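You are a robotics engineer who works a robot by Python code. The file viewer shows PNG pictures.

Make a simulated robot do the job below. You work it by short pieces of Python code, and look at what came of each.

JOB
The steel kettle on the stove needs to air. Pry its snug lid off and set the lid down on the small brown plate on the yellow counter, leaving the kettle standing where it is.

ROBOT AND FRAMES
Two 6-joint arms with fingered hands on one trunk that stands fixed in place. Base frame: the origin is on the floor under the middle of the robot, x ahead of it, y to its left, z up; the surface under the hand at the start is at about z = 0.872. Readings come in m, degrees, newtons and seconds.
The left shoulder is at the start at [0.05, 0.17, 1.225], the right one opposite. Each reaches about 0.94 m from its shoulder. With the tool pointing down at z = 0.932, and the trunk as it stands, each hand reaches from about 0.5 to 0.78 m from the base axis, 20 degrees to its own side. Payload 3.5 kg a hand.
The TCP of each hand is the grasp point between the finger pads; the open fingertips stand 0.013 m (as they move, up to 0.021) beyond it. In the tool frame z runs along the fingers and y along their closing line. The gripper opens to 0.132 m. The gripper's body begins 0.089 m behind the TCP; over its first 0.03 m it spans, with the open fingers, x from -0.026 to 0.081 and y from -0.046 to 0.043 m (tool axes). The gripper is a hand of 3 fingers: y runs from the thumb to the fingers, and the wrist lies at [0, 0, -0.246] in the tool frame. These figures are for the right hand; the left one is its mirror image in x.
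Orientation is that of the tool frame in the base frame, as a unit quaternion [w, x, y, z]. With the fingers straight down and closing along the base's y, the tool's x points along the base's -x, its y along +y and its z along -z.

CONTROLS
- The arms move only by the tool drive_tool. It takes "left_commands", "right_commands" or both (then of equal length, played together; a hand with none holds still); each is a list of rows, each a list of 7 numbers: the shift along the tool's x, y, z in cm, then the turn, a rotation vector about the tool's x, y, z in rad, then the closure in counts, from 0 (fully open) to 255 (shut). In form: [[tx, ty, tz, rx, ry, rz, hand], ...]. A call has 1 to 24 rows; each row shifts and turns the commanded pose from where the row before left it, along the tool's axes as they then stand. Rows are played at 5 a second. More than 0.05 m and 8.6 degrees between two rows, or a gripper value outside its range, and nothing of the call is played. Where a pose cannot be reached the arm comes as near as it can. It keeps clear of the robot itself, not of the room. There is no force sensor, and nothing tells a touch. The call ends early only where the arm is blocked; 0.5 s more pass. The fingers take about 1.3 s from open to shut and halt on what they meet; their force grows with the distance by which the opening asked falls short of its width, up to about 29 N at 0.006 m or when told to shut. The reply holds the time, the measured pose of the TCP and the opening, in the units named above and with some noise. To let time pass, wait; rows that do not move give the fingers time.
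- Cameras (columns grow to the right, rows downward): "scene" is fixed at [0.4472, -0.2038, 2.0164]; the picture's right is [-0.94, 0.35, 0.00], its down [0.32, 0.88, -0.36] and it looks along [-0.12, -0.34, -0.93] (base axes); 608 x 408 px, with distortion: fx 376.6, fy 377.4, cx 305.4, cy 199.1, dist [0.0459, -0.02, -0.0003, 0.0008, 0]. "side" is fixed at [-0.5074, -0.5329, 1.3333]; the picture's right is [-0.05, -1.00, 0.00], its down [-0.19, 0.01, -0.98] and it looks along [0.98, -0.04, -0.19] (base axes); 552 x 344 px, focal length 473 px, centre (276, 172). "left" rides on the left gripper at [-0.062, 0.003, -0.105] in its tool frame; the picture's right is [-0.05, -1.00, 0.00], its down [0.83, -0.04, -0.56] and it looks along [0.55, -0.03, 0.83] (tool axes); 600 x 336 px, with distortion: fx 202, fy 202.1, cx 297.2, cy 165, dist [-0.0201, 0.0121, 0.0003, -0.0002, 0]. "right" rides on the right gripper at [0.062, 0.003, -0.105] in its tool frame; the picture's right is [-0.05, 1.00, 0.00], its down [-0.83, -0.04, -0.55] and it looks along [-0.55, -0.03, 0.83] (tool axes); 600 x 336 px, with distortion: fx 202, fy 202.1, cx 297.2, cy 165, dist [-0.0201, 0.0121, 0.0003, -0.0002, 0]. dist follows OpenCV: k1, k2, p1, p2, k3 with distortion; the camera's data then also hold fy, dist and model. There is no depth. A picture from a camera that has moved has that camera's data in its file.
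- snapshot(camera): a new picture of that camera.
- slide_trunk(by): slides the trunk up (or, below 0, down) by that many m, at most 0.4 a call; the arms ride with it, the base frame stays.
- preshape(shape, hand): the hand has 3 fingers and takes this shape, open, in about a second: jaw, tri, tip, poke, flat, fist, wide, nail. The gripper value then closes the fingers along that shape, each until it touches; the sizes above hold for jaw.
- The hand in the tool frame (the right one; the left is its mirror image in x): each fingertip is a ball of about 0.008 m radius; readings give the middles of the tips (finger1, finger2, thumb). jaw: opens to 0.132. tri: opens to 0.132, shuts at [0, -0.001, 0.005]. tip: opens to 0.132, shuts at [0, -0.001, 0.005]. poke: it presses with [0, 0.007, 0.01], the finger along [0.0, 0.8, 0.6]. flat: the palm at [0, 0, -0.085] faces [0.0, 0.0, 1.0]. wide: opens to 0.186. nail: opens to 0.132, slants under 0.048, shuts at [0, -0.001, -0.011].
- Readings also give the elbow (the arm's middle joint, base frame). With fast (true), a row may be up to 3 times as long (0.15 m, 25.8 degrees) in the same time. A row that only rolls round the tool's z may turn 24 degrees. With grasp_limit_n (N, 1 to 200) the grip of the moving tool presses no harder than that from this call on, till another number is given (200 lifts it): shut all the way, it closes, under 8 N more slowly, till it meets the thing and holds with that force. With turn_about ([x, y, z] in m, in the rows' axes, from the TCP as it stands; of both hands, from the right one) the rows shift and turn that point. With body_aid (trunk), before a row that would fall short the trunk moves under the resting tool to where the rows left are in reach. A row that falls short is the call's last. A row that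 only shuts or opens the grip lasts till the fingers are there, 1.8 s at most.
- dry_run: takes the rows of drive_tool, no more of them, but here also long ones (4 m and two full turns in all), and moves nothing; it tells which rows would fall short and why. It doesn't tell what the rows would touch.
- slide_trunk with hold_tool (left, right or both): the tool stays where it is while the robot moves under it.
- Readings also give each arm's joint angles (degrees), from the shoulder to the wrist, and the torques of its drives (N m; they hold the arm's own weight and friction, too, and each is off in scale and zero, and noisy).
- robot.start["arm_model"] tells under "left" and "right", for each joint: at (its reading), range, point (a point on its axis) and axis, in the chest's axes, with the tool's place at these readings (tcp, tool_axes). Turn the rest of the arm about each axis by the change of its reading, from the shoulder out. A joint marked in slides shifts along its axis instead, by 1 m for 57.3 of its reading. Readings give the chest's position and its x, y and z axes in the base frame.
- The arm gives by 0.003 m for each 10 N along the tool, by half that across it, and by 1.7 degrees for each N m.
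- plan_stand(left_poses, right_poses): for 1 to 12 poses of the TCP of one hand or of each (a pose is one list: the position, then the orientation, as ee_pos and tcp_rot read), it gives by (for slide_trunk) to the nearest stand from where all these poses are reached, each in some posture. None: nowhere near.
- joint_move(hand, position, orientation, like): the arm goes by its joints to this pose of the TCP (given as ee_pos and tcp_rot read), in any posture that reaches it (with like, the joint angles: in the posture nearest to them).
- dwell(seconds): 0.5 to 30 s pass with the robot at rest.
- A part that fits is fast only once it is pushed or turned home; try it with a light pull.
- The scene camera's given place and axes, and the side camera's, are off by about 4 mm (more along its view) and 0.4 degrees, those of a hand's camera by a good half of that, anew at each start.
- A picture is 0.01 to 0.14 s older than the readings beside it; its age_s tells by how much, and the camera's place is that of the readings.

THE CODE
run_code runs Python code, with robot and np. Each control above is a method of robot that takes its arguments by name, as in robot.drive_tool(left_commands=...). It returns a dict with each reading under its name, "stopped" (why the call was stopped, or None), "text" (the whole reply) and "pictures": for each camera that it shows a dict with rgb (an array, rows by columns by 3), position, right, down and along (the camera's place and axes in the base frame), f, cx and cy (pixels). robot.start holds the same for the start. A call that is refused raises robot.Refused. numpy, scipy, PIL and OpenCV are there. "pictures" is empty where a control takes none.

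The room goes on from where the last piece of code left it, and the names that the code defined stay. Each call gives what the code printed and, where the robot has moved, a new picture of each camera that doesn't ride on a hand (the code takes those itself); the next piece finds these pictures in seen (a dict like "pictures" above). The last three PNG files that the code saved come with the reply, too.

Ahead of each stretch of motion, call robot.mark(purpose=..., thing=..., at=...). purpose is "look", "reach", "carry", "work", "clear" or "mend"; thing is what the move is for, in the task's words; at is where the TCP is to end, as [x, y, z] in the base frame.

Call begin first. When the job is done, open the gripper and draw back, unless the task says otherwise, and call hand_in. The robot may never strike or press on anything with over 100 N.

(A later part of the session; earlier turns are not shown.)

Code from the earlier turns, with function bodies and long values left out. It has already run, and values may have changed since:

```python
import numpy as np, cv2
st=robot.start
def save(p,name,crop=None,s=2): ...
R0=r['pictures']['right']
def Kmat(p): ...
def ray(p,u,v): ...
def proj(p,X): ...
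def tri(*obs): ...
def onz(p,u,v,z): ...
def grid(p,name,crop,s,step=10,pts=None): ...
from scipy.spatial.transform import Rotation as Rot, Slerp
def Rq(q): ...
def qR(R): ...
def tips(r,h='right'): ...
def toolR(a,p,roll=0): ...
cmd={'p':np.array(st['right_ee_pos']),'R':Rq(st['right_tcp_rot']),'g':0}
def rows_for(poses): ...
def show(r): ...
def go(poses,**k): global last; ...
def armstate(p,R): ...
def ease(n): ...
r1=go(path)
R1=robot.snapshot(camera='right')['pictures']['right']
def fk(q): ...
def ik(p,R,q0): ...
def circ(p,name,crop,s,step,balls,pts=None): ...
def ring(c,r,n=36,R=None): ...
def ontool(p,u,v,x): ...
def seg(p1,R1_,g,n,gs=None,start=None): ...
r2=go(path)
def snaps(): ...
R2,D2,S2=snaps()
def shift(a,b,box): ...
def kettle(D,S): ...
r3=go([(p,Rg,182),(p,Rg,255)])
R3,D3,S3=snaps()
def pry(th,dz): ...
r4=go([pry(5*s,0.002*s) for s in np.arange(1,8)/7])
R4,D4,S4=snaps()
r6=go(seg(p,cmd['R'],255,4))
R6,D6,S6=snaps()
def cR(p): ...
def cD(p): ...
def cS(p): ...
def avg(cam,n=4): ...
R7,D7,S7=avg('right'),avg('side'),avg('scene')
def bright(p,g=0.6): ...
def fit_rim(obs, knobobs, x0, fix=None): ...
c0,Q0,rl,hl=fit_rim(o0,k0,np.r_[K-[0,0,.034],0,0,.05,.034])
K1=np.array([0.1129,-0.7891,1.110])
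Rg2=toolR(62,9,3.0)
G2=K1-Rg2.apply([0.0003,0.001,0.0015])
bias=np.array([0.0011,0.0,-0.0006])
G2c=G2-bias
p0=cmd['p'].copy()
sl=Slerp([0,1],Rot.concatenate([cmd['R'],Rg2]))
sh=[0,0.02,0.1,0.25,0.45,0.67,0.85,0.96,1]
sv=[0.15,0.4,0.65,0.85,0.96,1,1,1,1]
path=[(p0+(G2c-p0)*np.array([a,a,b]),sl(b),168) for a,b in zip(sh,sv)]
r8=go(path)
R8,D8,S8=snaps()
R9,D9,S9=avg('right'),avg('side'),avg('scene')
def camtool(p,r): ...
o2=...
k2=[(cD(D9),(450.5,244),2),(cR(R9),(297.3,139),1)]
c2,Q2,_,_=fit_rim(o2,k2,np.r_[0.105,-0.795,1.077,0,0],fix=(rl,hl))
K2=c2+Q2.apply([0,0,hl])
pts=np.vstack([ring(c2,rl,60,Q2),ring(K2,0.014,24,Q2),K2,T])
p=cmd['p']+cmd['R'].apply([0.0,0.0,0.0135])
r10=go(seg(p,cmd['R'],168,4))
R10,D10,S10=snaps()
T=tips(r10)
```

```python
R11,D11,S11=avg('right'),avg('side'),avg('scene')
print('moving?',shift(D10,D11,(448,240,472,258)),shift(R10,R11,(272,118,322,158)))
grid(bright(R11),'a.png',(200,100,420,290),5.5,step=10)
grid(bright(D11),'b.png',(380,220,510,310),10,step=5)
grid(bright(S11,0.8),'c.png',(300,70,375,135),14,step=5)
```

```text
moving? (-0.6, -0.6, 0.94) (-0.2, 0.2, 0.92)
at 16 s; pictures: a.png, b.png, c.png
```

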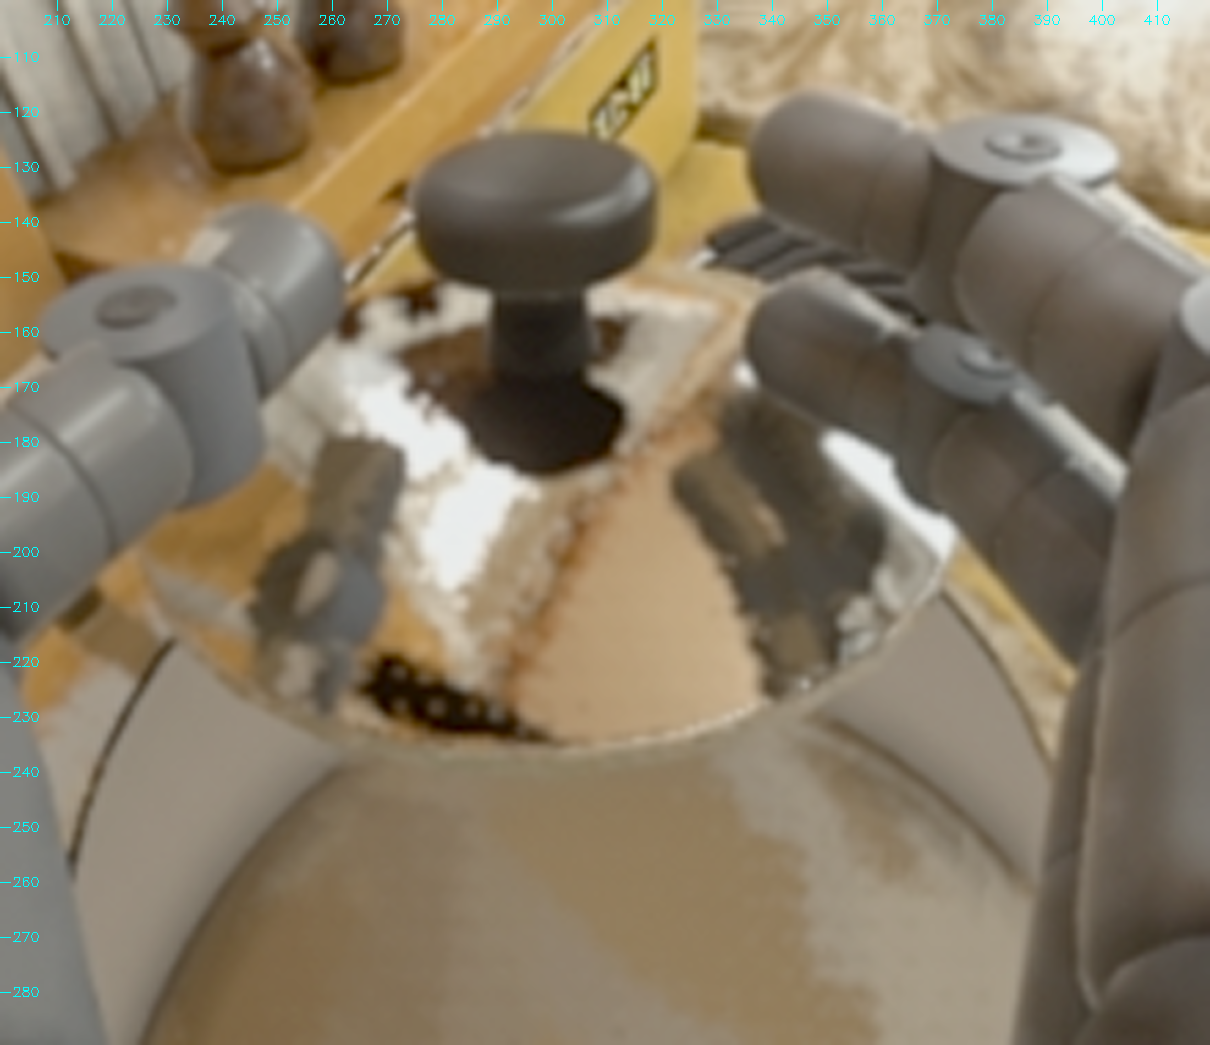

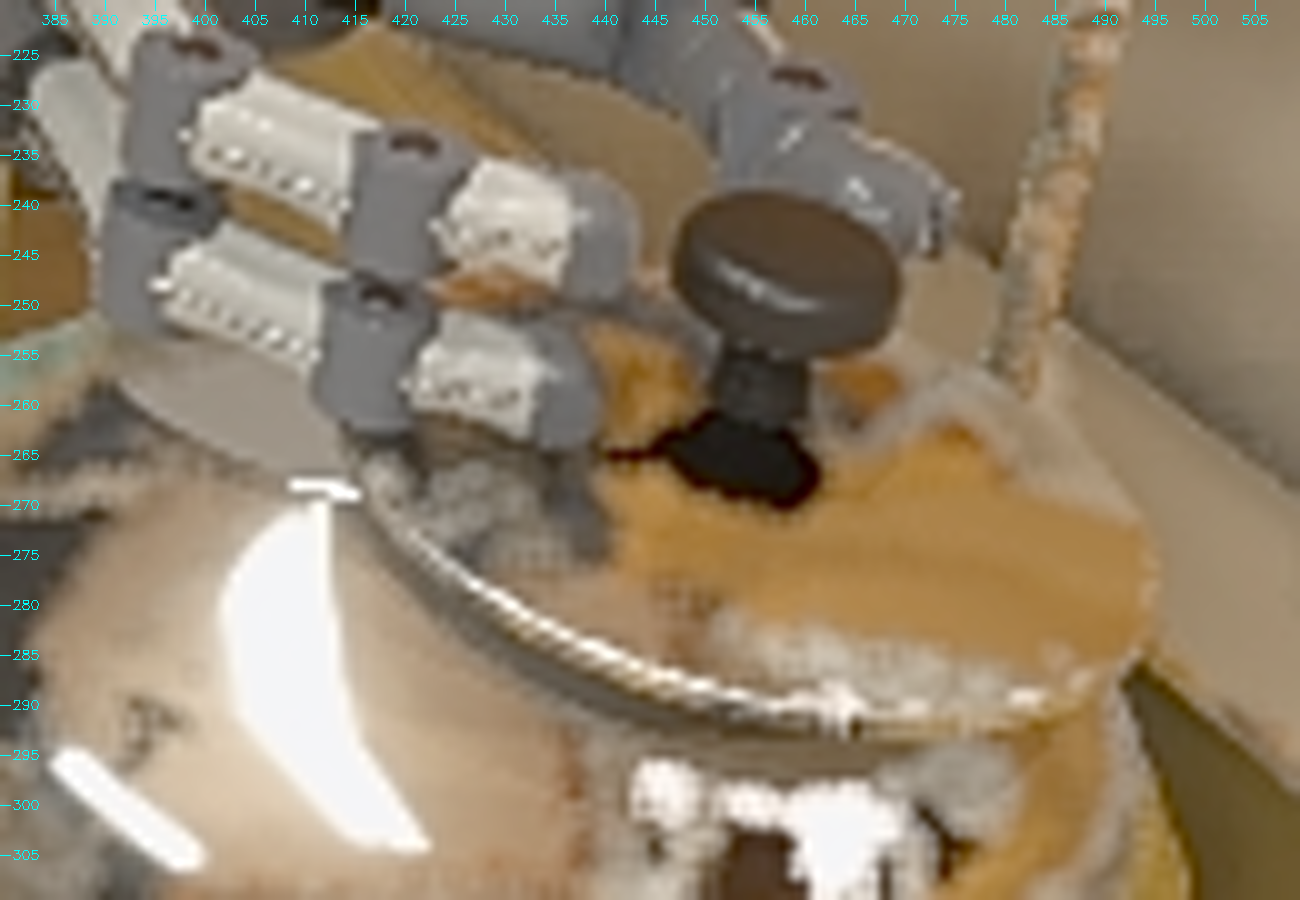

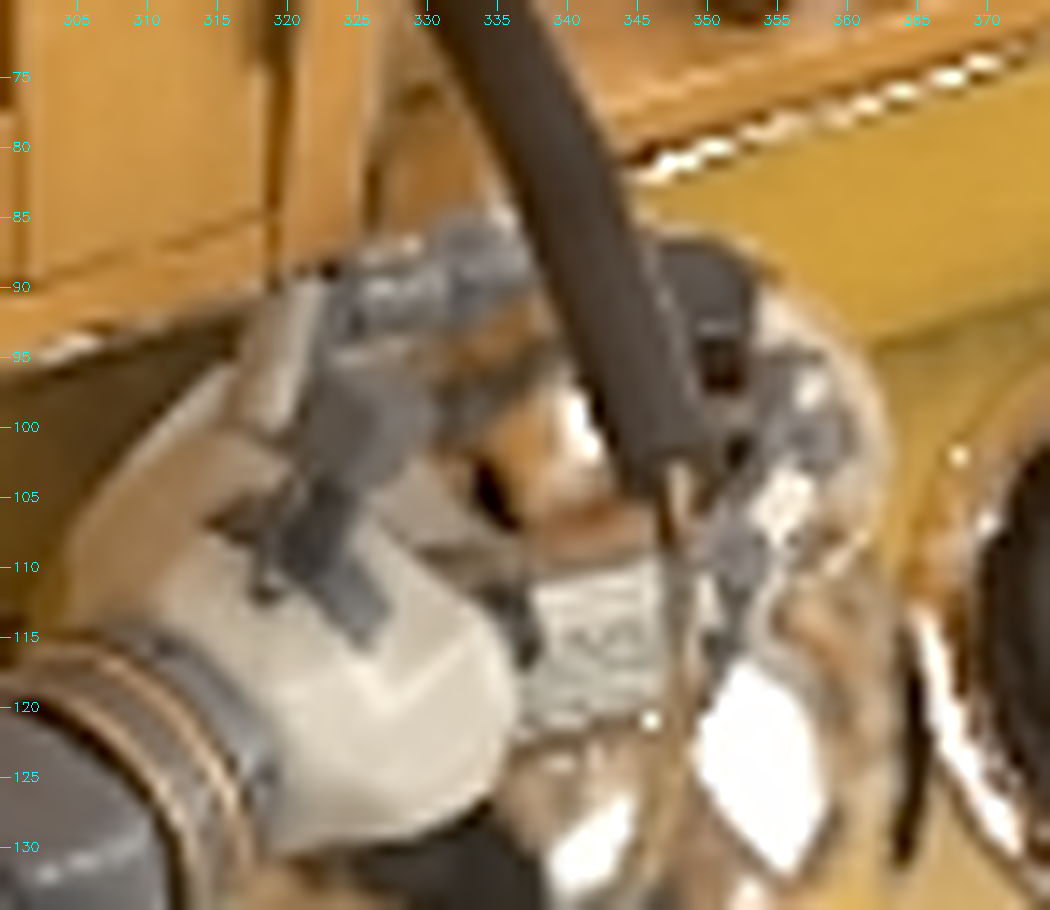

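```python
o3=[(cR(R11),[(226,200),(232,213),(245,226),(262,234),(280,237),(298,237.7),(320,235.3),(340,229),(358,218),(372,203)],.6),
    (cD(D11),[(414,264),(418,272),(426,279),(440,286),(455,290.5),(470,292.5),(483,291.5),(492,286),(495.3,277)],1),
    (cS(S11),[(357,89.5),(362,96),(363.5,102),(362,108),(357,112.5)],1)]
k3=[(cD(D11),(458.2,247),2),(cR(R11),(297.1,138.3),1)]
c3,Q3,_,_=fit_rim(o3,k3,np.r_[0.1,-0.797,1.077,0.1,-0.2],fix=(rl,hl))
K3=c3+Q3.apply([0,0,hl])
Rm=Rq(r10['right_tcp_rot']);pm=np.array(r10['right_ee_pos'])
print('knob in tool',Rm.inv().apply(K3-pm),'offset',np.linalg.norm((c3-c0)[:2]),'lid normal in tool',Rm.inv().apply(Q3.apply([0,0,1])))
links={'tip_low':[-0.012,0.031,0.004],'dip_low':[-0.012,0.042,-0.012],'pip_low':[-0.012,0.051,-0.043],'tip_th':[0,-0.031,0.004],'dip_th':[0,-0.039,-0.013],'pip_th':[0,-0.051,-0.043]}
for nm,(c,Q,r) in dict(r2=(c0,Q0,r2),r8=(c2,Q2,r8),r10=(c3,Q3,r10)).items():
    for k,v in links.items():
        w=np.array(r['right_ee_pos'])+Rq(r['right_tcp_rot']).apply(v);l=Q.inv().apply(w-c);print(nm,k,'r %.4f h %.4f'%(np.hypot(l[0],l[1]),l[2]),end=' | ')
    print()
R12,D12,S12=snaps()
print('moving?',shift(D11,D12,(448,240,472,258)),shift(R11,R12,(272,118,322,158)),shift(R11,R12,(260,222,340,245)))
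pts=np.vstack([ring(c3,rl,60,Q3),ring(K3,0.014,24,Q3),K3,pm+Rm.apply(list(links.values()))])
grid(cR(bright(R12)),'a.png',(200,100,420,290),5.5,step=10,pts=pts)
grid(cD(bright(D12)),'b.png',(380,220,510,310),10,step=5,pts=pts)
```

```text
rms 0.7680123484962487 c [ 0.0955 -0.8009  1.077 ] tilt [  2.0033 -10.7849] r,h 0.052881067407163314 0.03220020737508193 knob [ 0.0895 -0.802   1.1086]
knob in tool [0.0008 0.0003 0.016 ] offset 0.05040822068323192 lid normal in tool [0.9997 0.0123 0.0217]
r2 tip_low r 0.0296 h 0.0184 | r2 dip_low r 0.0448 h 0.0208 | r2 pip_low r 0.0703 h 0.0259 | r2 tip_th r 0.0319 h 0.0336 | r2 dip_th r 0.0436 h 0.0371 | r2 pip_th r 0.0699 h 0.0432 | 
r8 tip_low r 0.0326 h 0.0203 | r8 dip_low r 0.0500 h 0.0221 | r8 pip_low r 0.0777 h 0.0264 | r8 tip_th r 0.0329 h 0.0362 | r8 dip_th r 0.0477 h 0.0394 | r8 pip_th r 0.0763 h 0.0449 | 
r10 tip_low r 0.0330 h 0.0195 | r10 dip_low r 0.0502 h 0.0193 | r10 pip_low r 0.0777 h 0.0187 | r10 tip_th r 0.0335 h 0.0307 | r10 dip_th r 0.0489 h 0.0303 | r10 pip_th r 0.0782 h 0.0295 | 
moving? (0.0, 0.0, 1.0) (0.0, 0.0, 1.0) (0.0, 0.0, 1.0)
at 16 s; pictures: a.png, b.png
```

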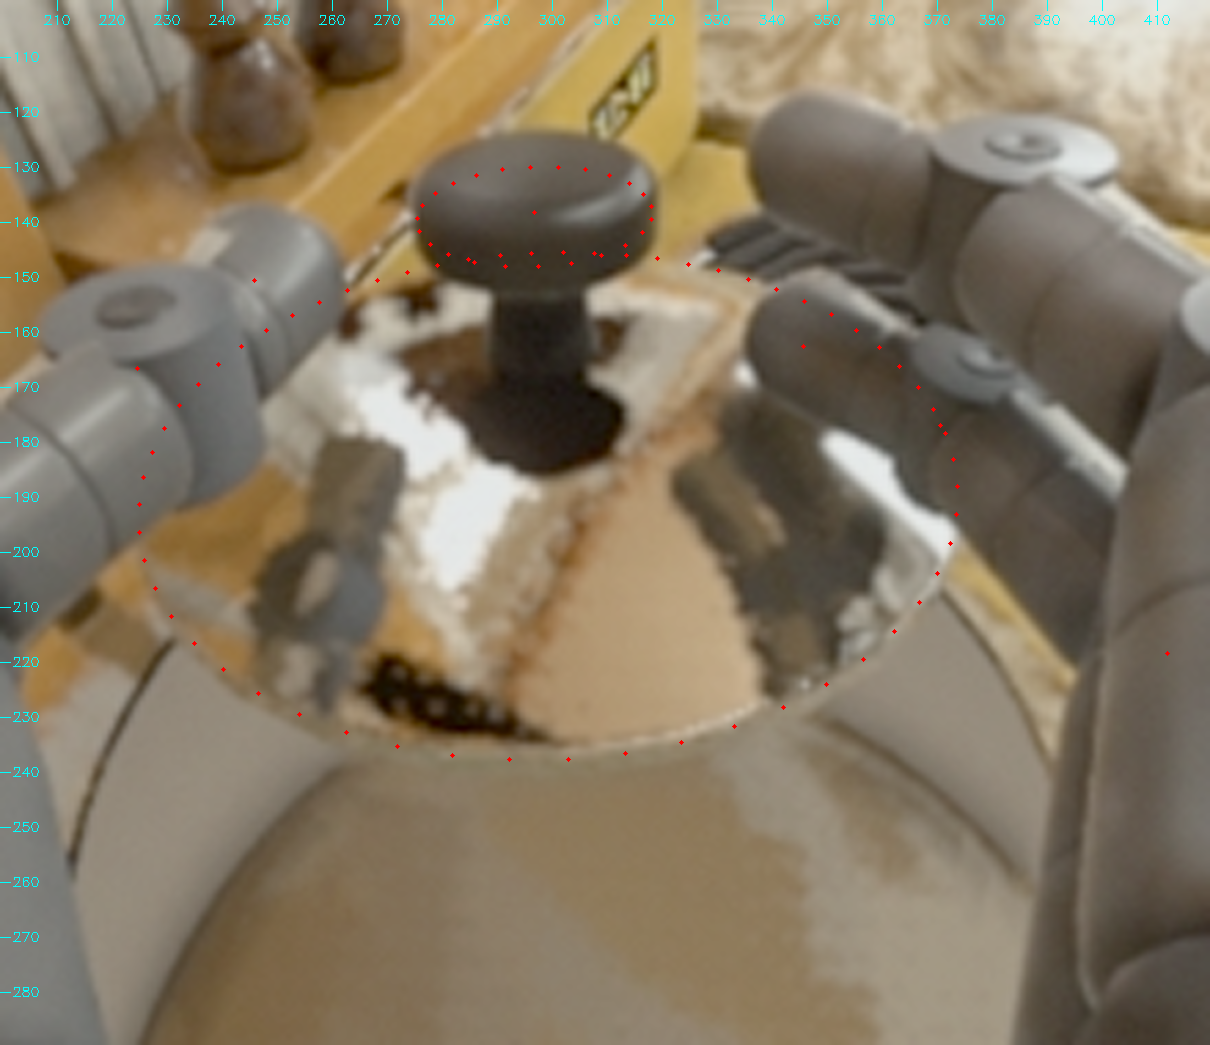

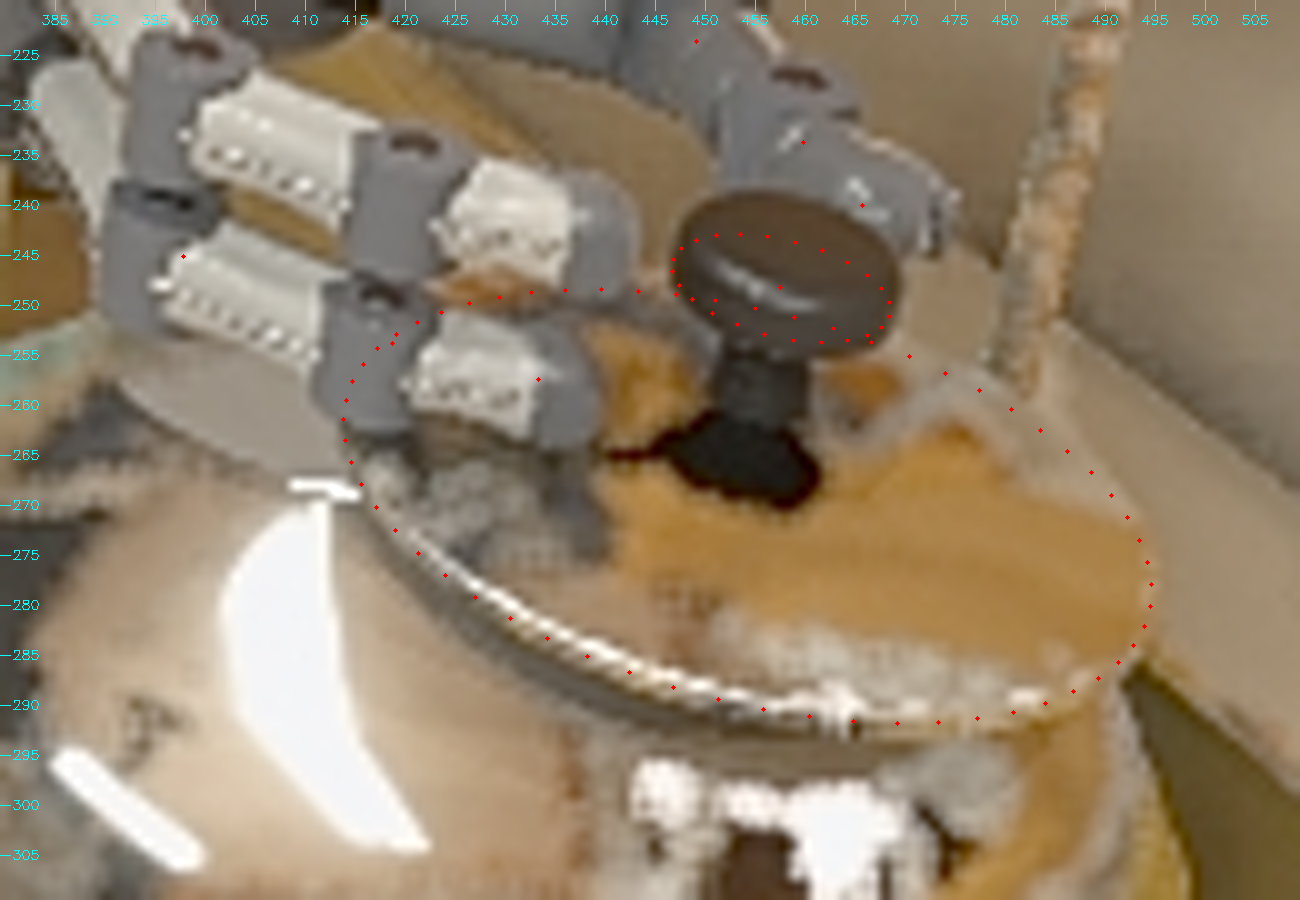

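```python
f=cmd['R'].apply([0,0,1]);fh=np.array([f[0],f[1],0]);fh/=np.linalg.norm(fh)
p=cmd['p']-0.011*fh
robot.mark(purpose='mend',thing='kettle lid',at=[float(x) for x in p])
r13=go(seg(p,cmd['R'],168,6))
R13,D13,S13=snaps();kettle(D13,S13)
grid(bright(R13),'a.png',(200,100,420,290),5,step=10)
grid(bright(D13),'b.png',(380,220,510,310),9,step=5)
```

```text
t 17.5 stopped None pos [0.1122, -0.7899, 1.1083] w 0.0438
 err mm [ 0.6422  0.4776 -0.1786] deg [ 0.3338 -0.0373  0.0988]
 tips [[0.0118, 0.0299, 0.0039], [-0.0119, 0.0305, 0.0059], [0.0001, -0.0308, 0.0041]]
 q [61.4, 82.6, 0.0, 9.2, -80.8, -89.3, -169.9] tau [-1.17, 10.73, -1.67, -2.72, -0.41, 0.01, 0.28] chest [0.0006, -0.0012, 1.2243]
side: handle end (0.0, 0.0, 1.0) spout (-0.2, -0.2, 0.91) | scene: handle (0.0, 0.0, 0.99) spout (0.2, 0.2, 0.91)
at 18 s; pictures: scene, side, a.png, b.png
```

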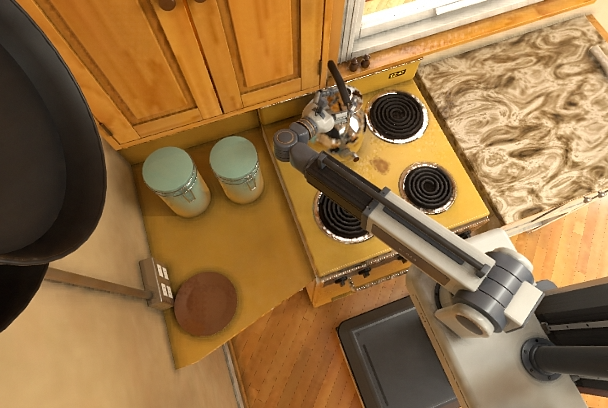

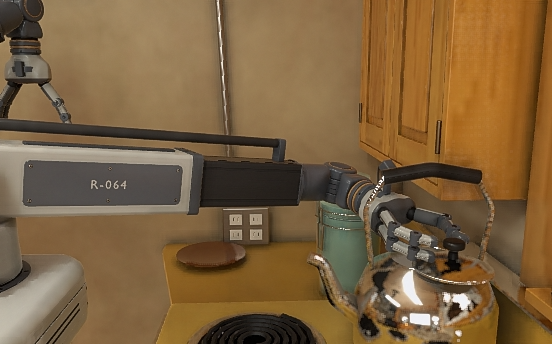

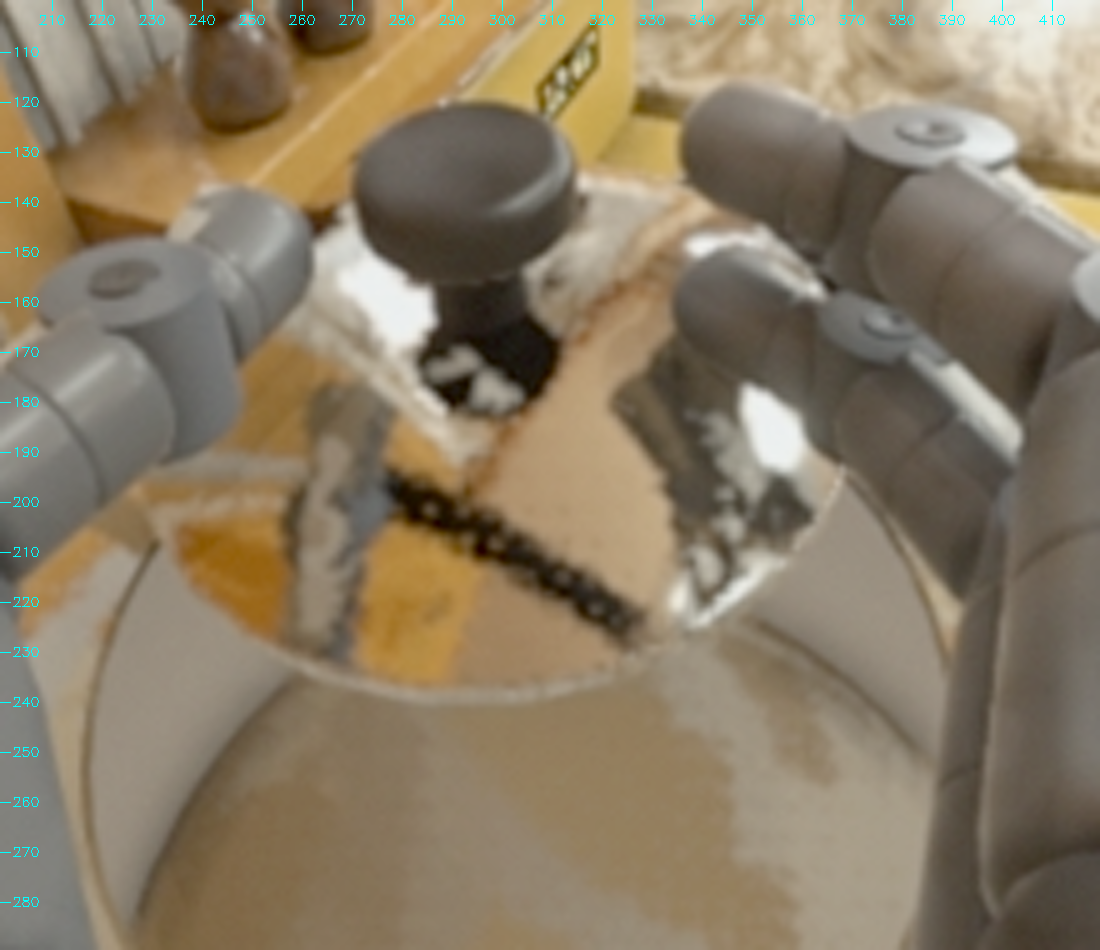

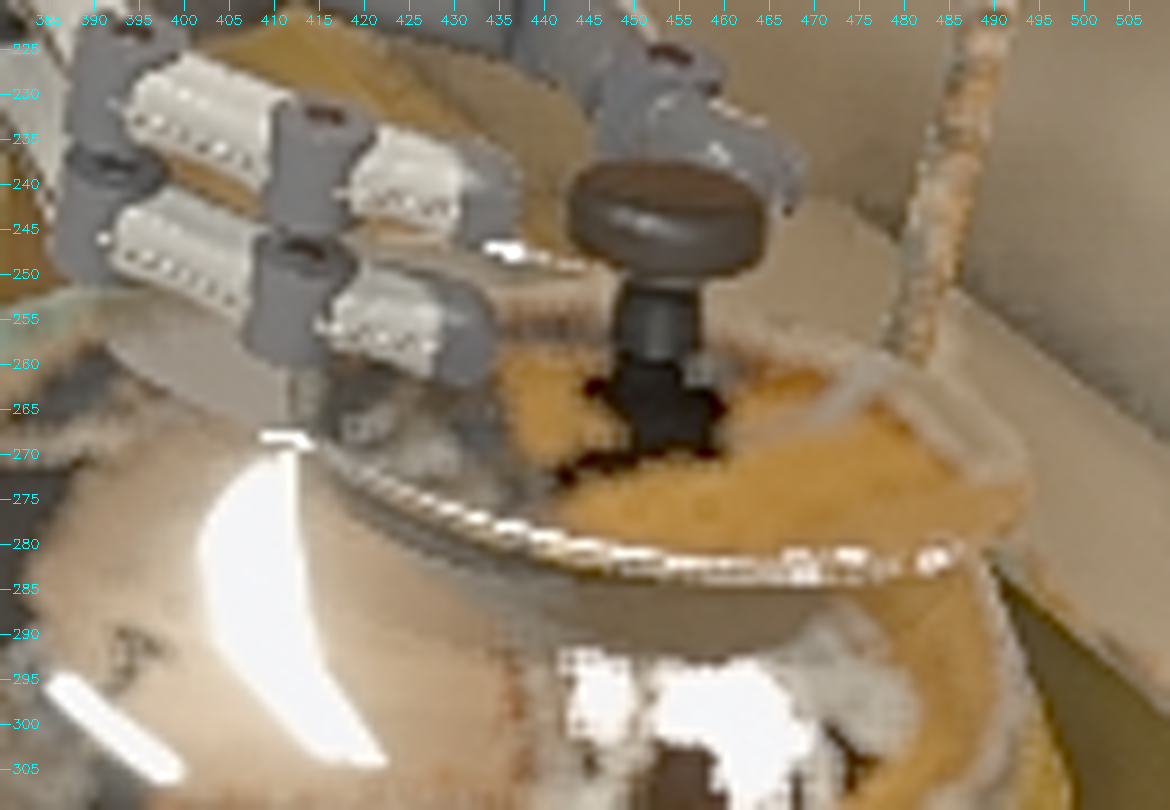

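```python
yh=np.cross(fh,[0,0,1.])
p=cmd['p']-0.013*fh+0.002*yh
robot.mark(purpose='mend',thing='kettle lid',at=[float(x) for x in p+[0,0,0.006]])
r14=go(seg(p,cmd['R'],168,5)+[(p+np.array([0,0,dz]),cmd['R'],168) for dz in (0.003,0.006)])
R14,D14,S14=snaps();kettle(D14,S14)
grid(bright(R14),'a.png',(200,100,420,290),5,step=10)
grid(bright(D14),'b.png',(380,220,510,310),9,step=5)
```

```text
t 19.4 stopped None pos [0.1224, -0.7824, 1.1146] w 0.0445
 err mm [0.3028 0.1085 0.1214] deg [ 0.2677 -0.1413  0.1905]
 tips [[0.0118, 0.0299, 0.0039], [-0.0122, 0.0299, 0.0047], [0.0001, -0.0308, 0.0041]]
 q [60.0, 83.1, 0.0, 9.1, -80.6, -90.7, -170.0] tau [-0.23, 11.55, -1.89, -4.83, -1.02, -0.17, 0.22] chest [0.0008, -0.0015, 1.2243]
side: handle end (0.0, 0.0, 1.0) spout (-0.2, -0.2, 0.91) | scene: handle (-0.2, 0.0, 0.99) spout (0.2, 0.2, 0.9)
at 19 s; pictures: scene, side, a.png, b.png
```

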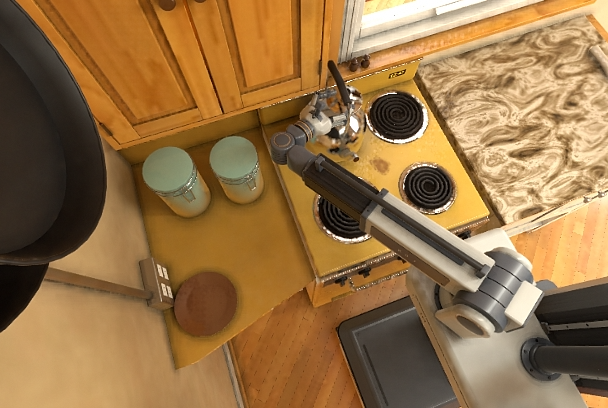

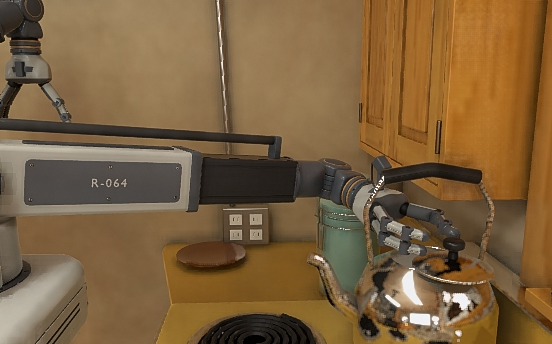

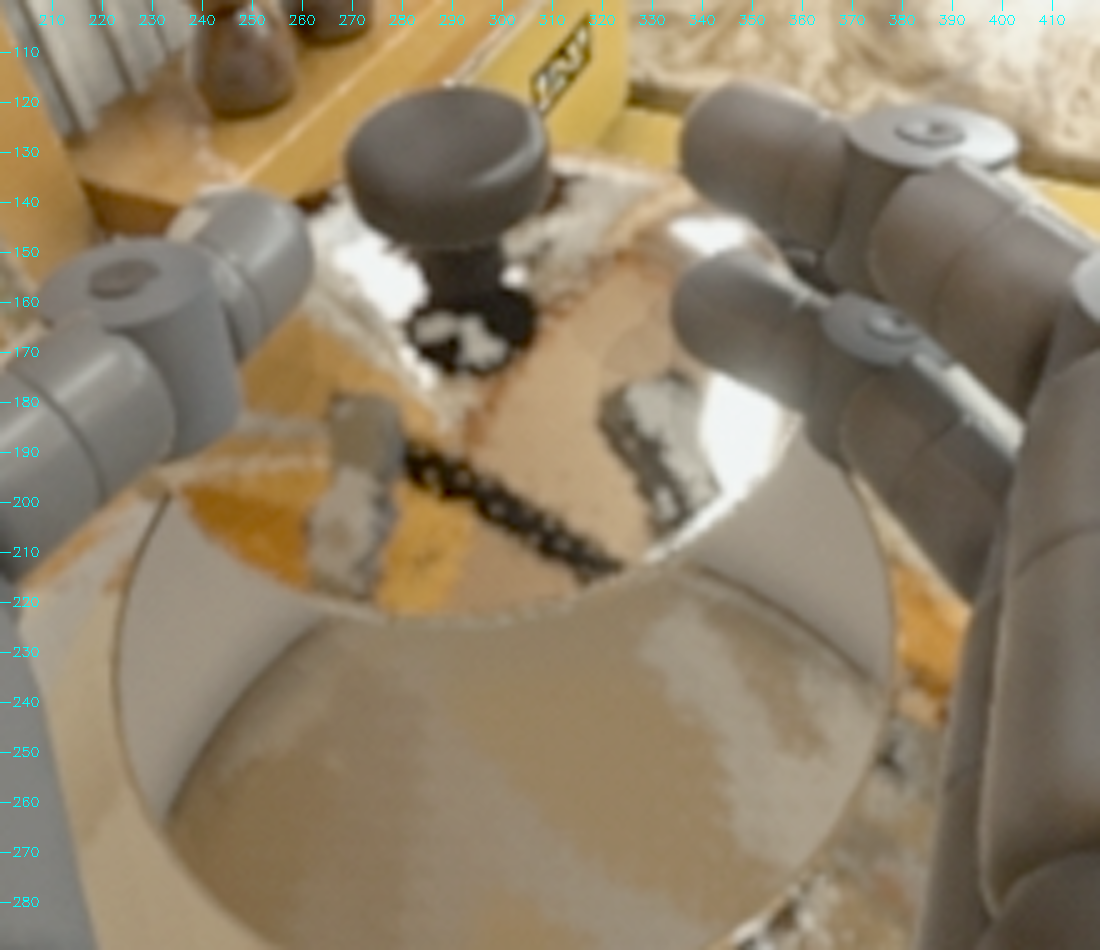

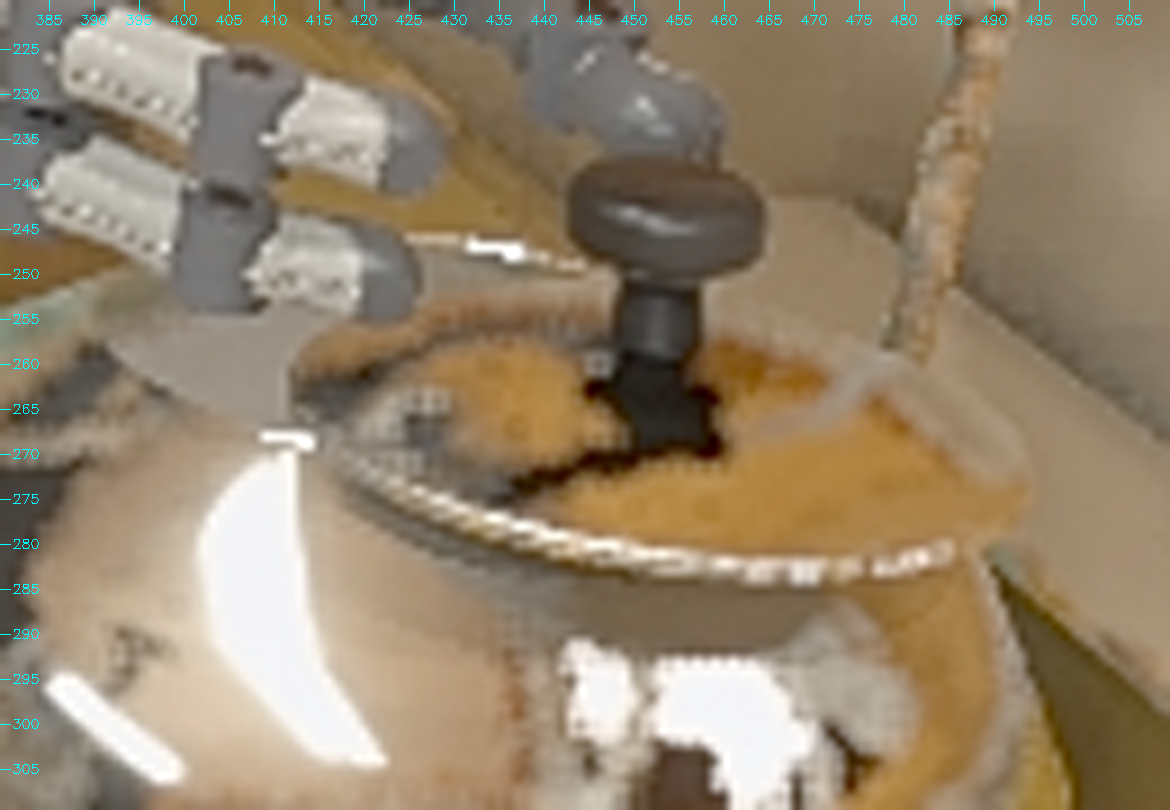

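```python
R15,D15,S15=avg('right'),avg('side'),avg('scene')
o4=[(cR(R15),[(234,198),(245,210),(260,219),(275,223.3),(290,224),(310,221),(330,212.5),(348,199),(359,185)],.6),
    (cD(D15),[(411.5,263),(416,270),(427,275.5),(440,279.5),(455,282),(470,283),(485,281),(493.5,274)],1)]
k4=[(cD(D15),(453.6,243.8),2),(cR(R15),(289.1,133),1)]
c4,Q4,_,_=fit_rim(o4,k4,np.r_[0.1,-0.797,1.077,0,0],fix=(rl,hl))
K4=c4+Q4.apply([0,0,hl]);print(tri((cR(R15),289.1,133),(cD(D15),453.6,243.8)))
Rm=Rq(r14['right_tcp_rot']);pm=np.array(r14['right_ee_pos'])
print('knob in tool',Rm.inv().apply(K4-pm),'offset',np.linalg.norm((c4-c0)[:2]))
T=tips(r14)
circ(cD(bright(D15)),'b.png',(395,220,480,275),14,5,[(t,0.008) for t in T],pts=np.vstack([ring(K4,0.014,24),K4,T]))
circ(cR(bright(R15)),'a.png',(220,100,390,240),7,10,[(t,0.008) for t in T],pts=np.vstack([ring(K4,0.014,24),K4,T,ring(c4,rl,60,Q4)]))
grid(cS(bright(S15,0.8)),'c.png',(300,70,375,135),13,step=5,pts=np.vstack([ring(K4,0.014,24),K4,T,ring(c4,rl,60,Q4)]))
```

```text
rms 0.6100296115781622 c [ 0.1021 -0.8006  1.0772] tilt [ 0.4028 -0.3141] r,h 0.052881067407163314 0.03220020737508193 knob [ 0.1019 -0.8009  1.1094]
(array([ 0.1019, -0.801 ,  1.1099]), [0.0009, 0.0009])
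knob in tool [-0.0012 -0.0066  0.0272] offset 0.04454081050319556
at 19 s; pictures: b.png, a.png, c.png
```

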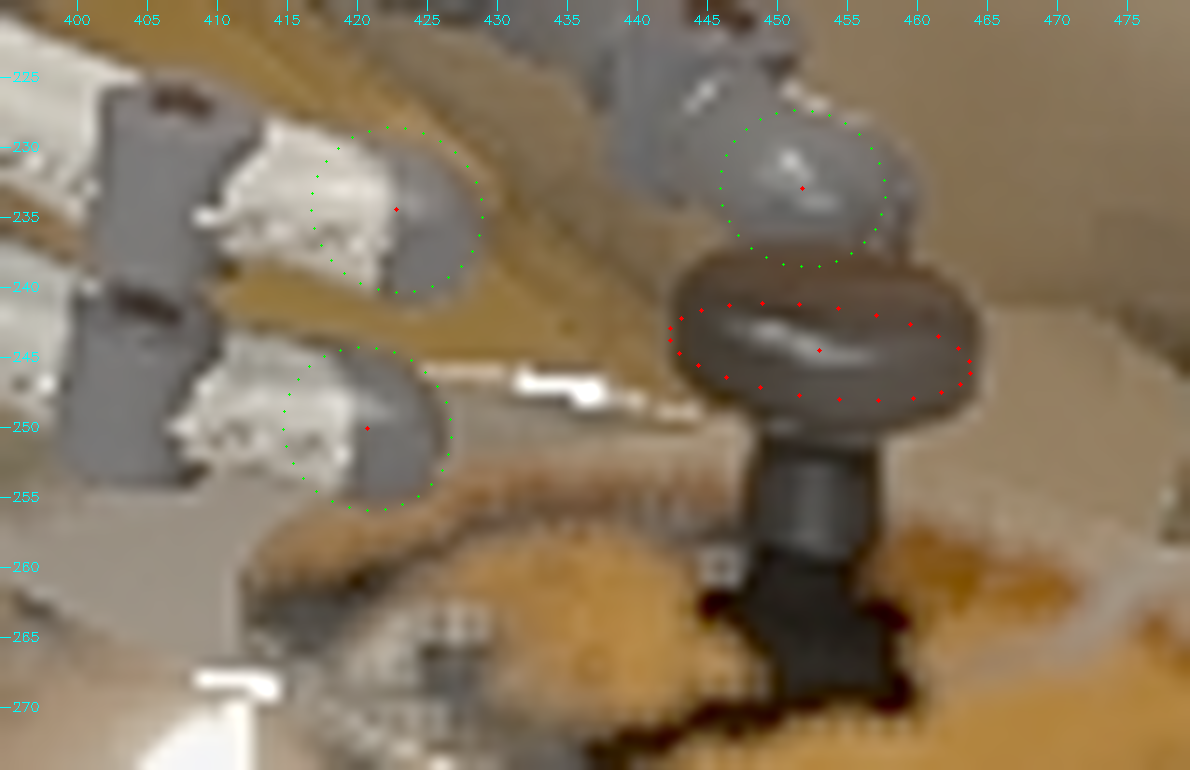

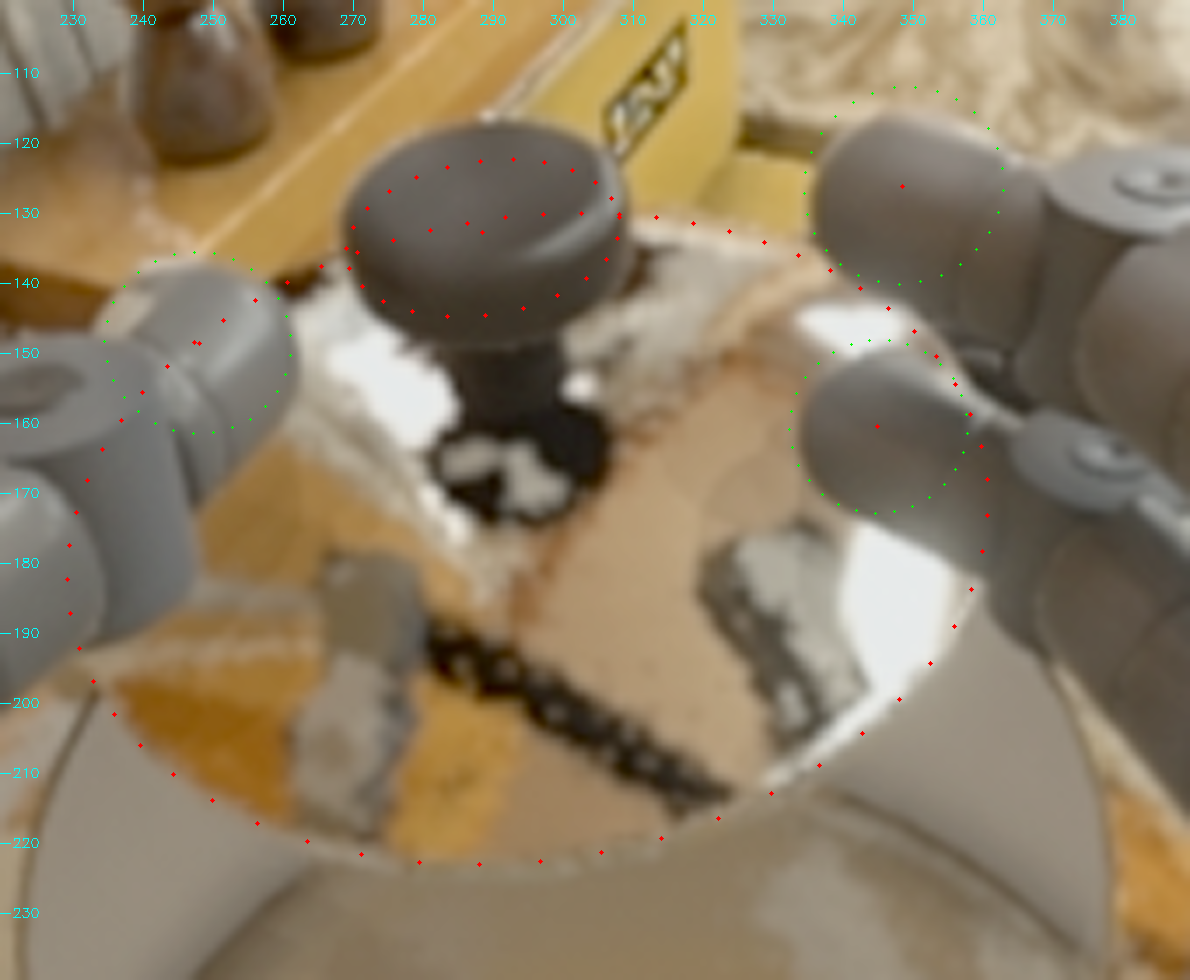

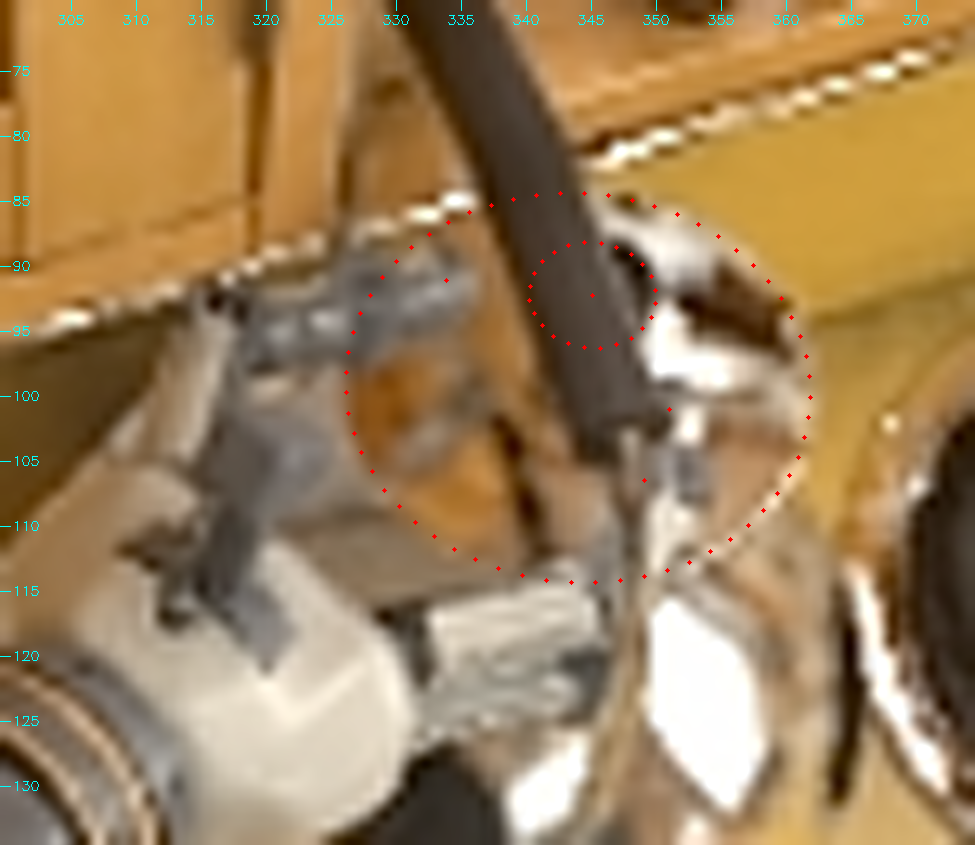

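```python
K4=np.array([0.1019,-0.8009,1.1096])
def over(ahead,z): 
    q=K4-ahead*fh-0.001*yh; q[2]=z; return q-np.array([0.0005,0.0002,0])
def lid_moved(D):
    a=shift(D15,D,(456,240,467,253));b=shift(D15,D,(470,276,497,287));print('lid',a,b);return max(abs(a[0]),abs(a[1]),abs(b[0]),abs(b[1]))>0.7
robot.mark(purpose='mend',thing='kettle lid knob',at=[float(x) for x in over(0.0015,1.111)])
p0=cmd['p'].copy();p1=over(0.012,1.1168)
path=[]
for a,b in zip([.1,.35,.65,.9,1],[.5,.85,1,1,1]):
    d=p1-p0; al=fh*(d@fh); path.append((p0+al*a+(d-al)*b,cmd['R'],168))
r16=go(path)
R16,D16,S16=snaps()
if not lid_moved(D16):
    r16=go(seg(over(0.0015,1.1168),cmd['R'],168,4))
    R16,D16,S16=snaps();lid_moved(D16)
kettle(D16,S16)
T=tips(r16);print('knob in tool',Rq(r16['right_tcp_rot']).inv().apply(K4-np.array(r16['right_ee_pos'])))
grid(bright(R16),'a.png',(200,100,420,290),5,step=10)
circ(cD(bright(D16)),'b.png',(405,215,500,290),12,5,[(t,0.008) for t in T],pts=np.vstack([K4,T]))
```

```text
t 20.7 stopped None pos [0.1132, -0.7973, 1.1167] w 0.0445
 err mm [ 0.7352 -0.9507 -0.1   ] deg [ 0.3008 -0.214   0.0148]
 tips [[0.0118, 0.0299, 0.0039], [-0.0122, 0.0299, 0.0047], [0.0001, -0.0308, 0.0041]]
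 q [61.6, 83.4, 0.0, 9.4, -80.8, -89.2, -170.5] tau [-0.06, 11.05, -1.62, -4.72, -0.97, -0.05, 0.24] chest [0.0008, -0.0015, 1.2243]
lid (0.0, 0.0, 0.98) (0.0, 0.0, 1.0)
t 21.8 stopped None pos [0.102, -0.8014, 1.1156] w 0.0445
 err mm [-1.1939 -0.1213 -1.2   ] deg [ 0.3008 -0.214   0.0148]
 tips [[0.0118, 0.0299, 0.0039], [-0.0122, 0.0299, 0.0047], [0.0001, -0.0308, 0.0041]]
 q [62.7, 83.4, 0.0, 9.4, -80.9, -88.2, -170.7] tau [-0.67, 11.98, -1.65, -4.17, -0.93, 0.0, 0.17] chest [0.0007, -0.0015, 1.2243]
lid (0.0, 0.0, 0.96) (0.0, 0.0, 1.0)
side: handle end (0.0, 0.0, 1.0) spout (-0.2, -0.2, 0.91) | scene: handle (0.0, 0.0, 0.99) spout (0.2, 0.0, 0.87)
knob in tool [-0.0059  0.0008  0.0008]
at 22 s; pictures: scene, side, a.png, b.png
```

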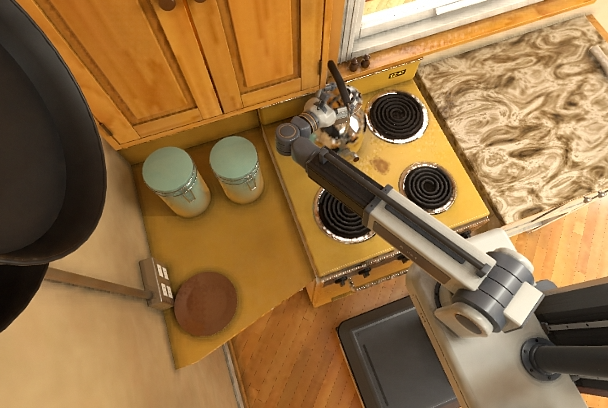

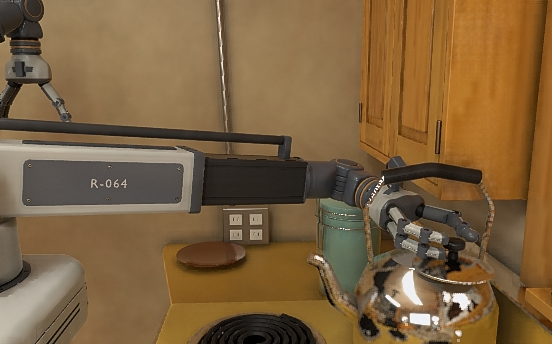

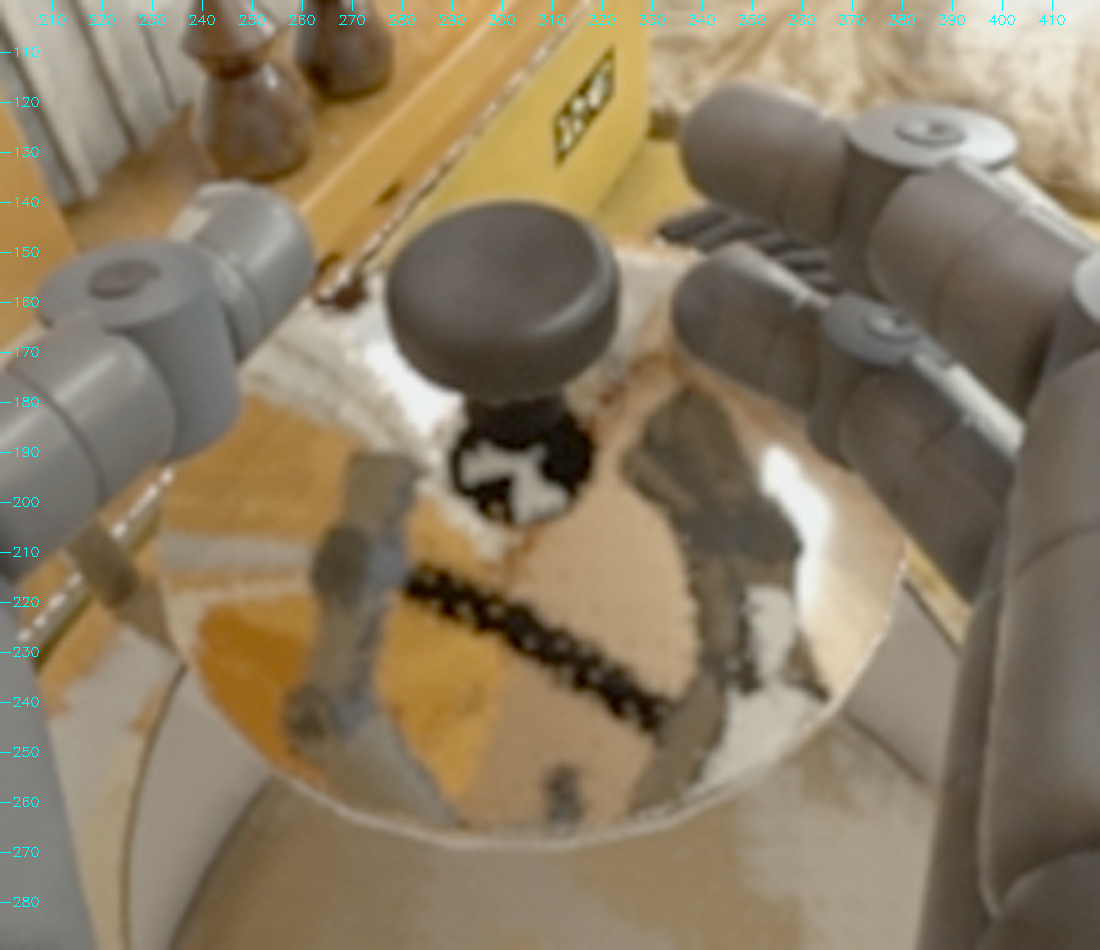

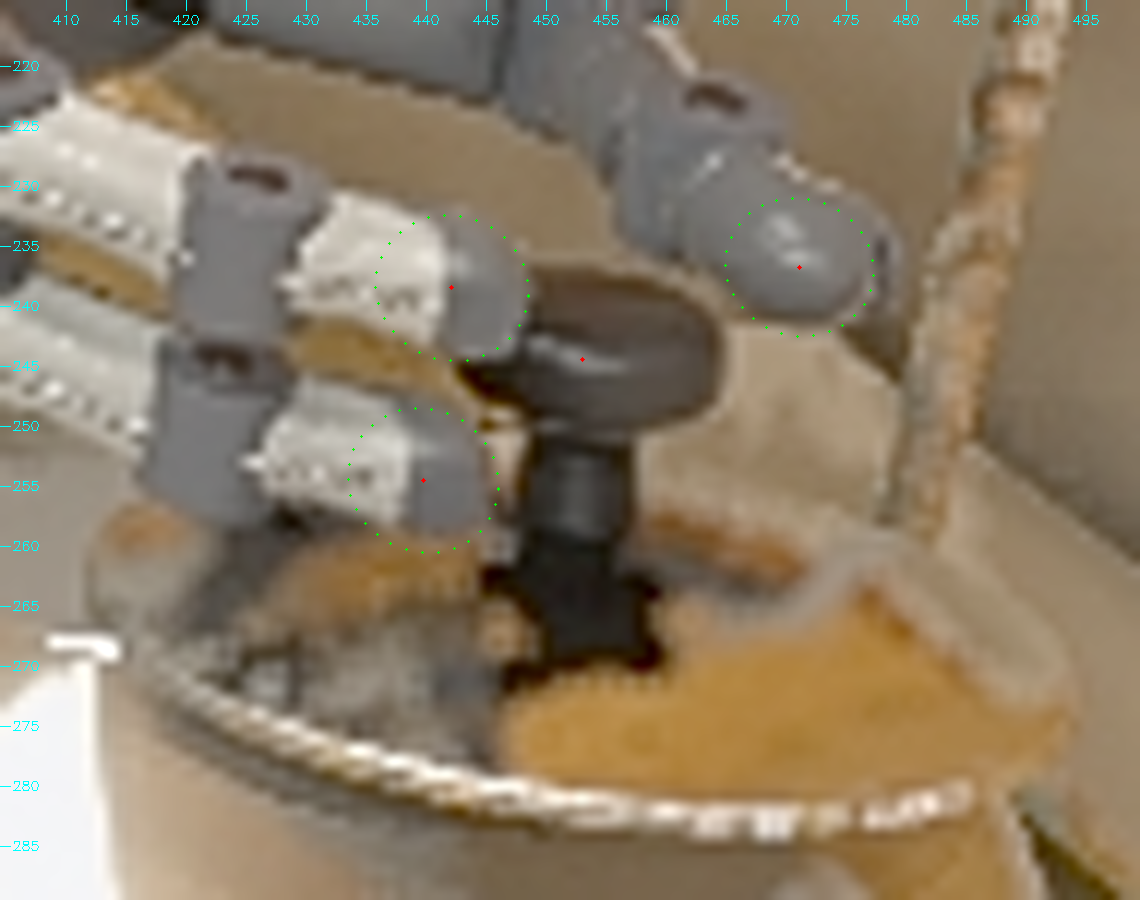

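```python
p0=cmd['p'].copy();R_=cmd['R']
p1=p0+np.array([0,0,-0.0052])
robot.mark(purpose='mend',thing='kettle lid knob',at=[float(x) for x in p1])
r17=go([(p0+(p1-p0)*.5,R_,175),(p1,R_,182),(p1,R_,186),(p1,R_,255)],grasp_limit_n=7)
R17,D17,S17=snaps();lid_moved(D17);kettle(D17,S17)
T=tips(r17);print('knob in tool',Rq(r17['right_tcp_rot']).inv().apply(K4-np.array(r17['right_ee_pos'])))
grid(bright(R17),'a.png',(200,100,420,290),5,step=10)
grid(cD(bright(D17)),'b.png',(405,215,500,290),12,5)
```

```text
t 23.4 stopped None pos [0.1035, -0.8009, 1.1119] w 0.0269
 err mm [0.3061 0.3787 0.3   ] deg [ 0.3338 -0.0373  0.0988]
 tips [[0.0123, 0.0181, 0.0046], [-0.0124, 0.0223, 0.0052], [-0.0003, -0.0246, 0.0038]]
 q [62.7, 82.9, 0.0, 9.5, -80.9, -88.1, -170.3] tau [-0.79, 10.78, -1.65, -3.69, -0.56, 0.12, 0.25] chest [0.0007, -0.0012, 1.2244]
lid (1.6, 0.0, 0.92) (0.0, -0.2, 0.67)
side: handle end (0.0, 0.0, 1.0) spout (-0.2, -0.2, 0.91) | scene: handle (0.0, 0.0, 0.99) spout (0.0, 0.2, 0.92)
knob in tool [-0.002   0.0008  0.0018]
at 23 s; pictures: scene, side, a.png, b.png
```

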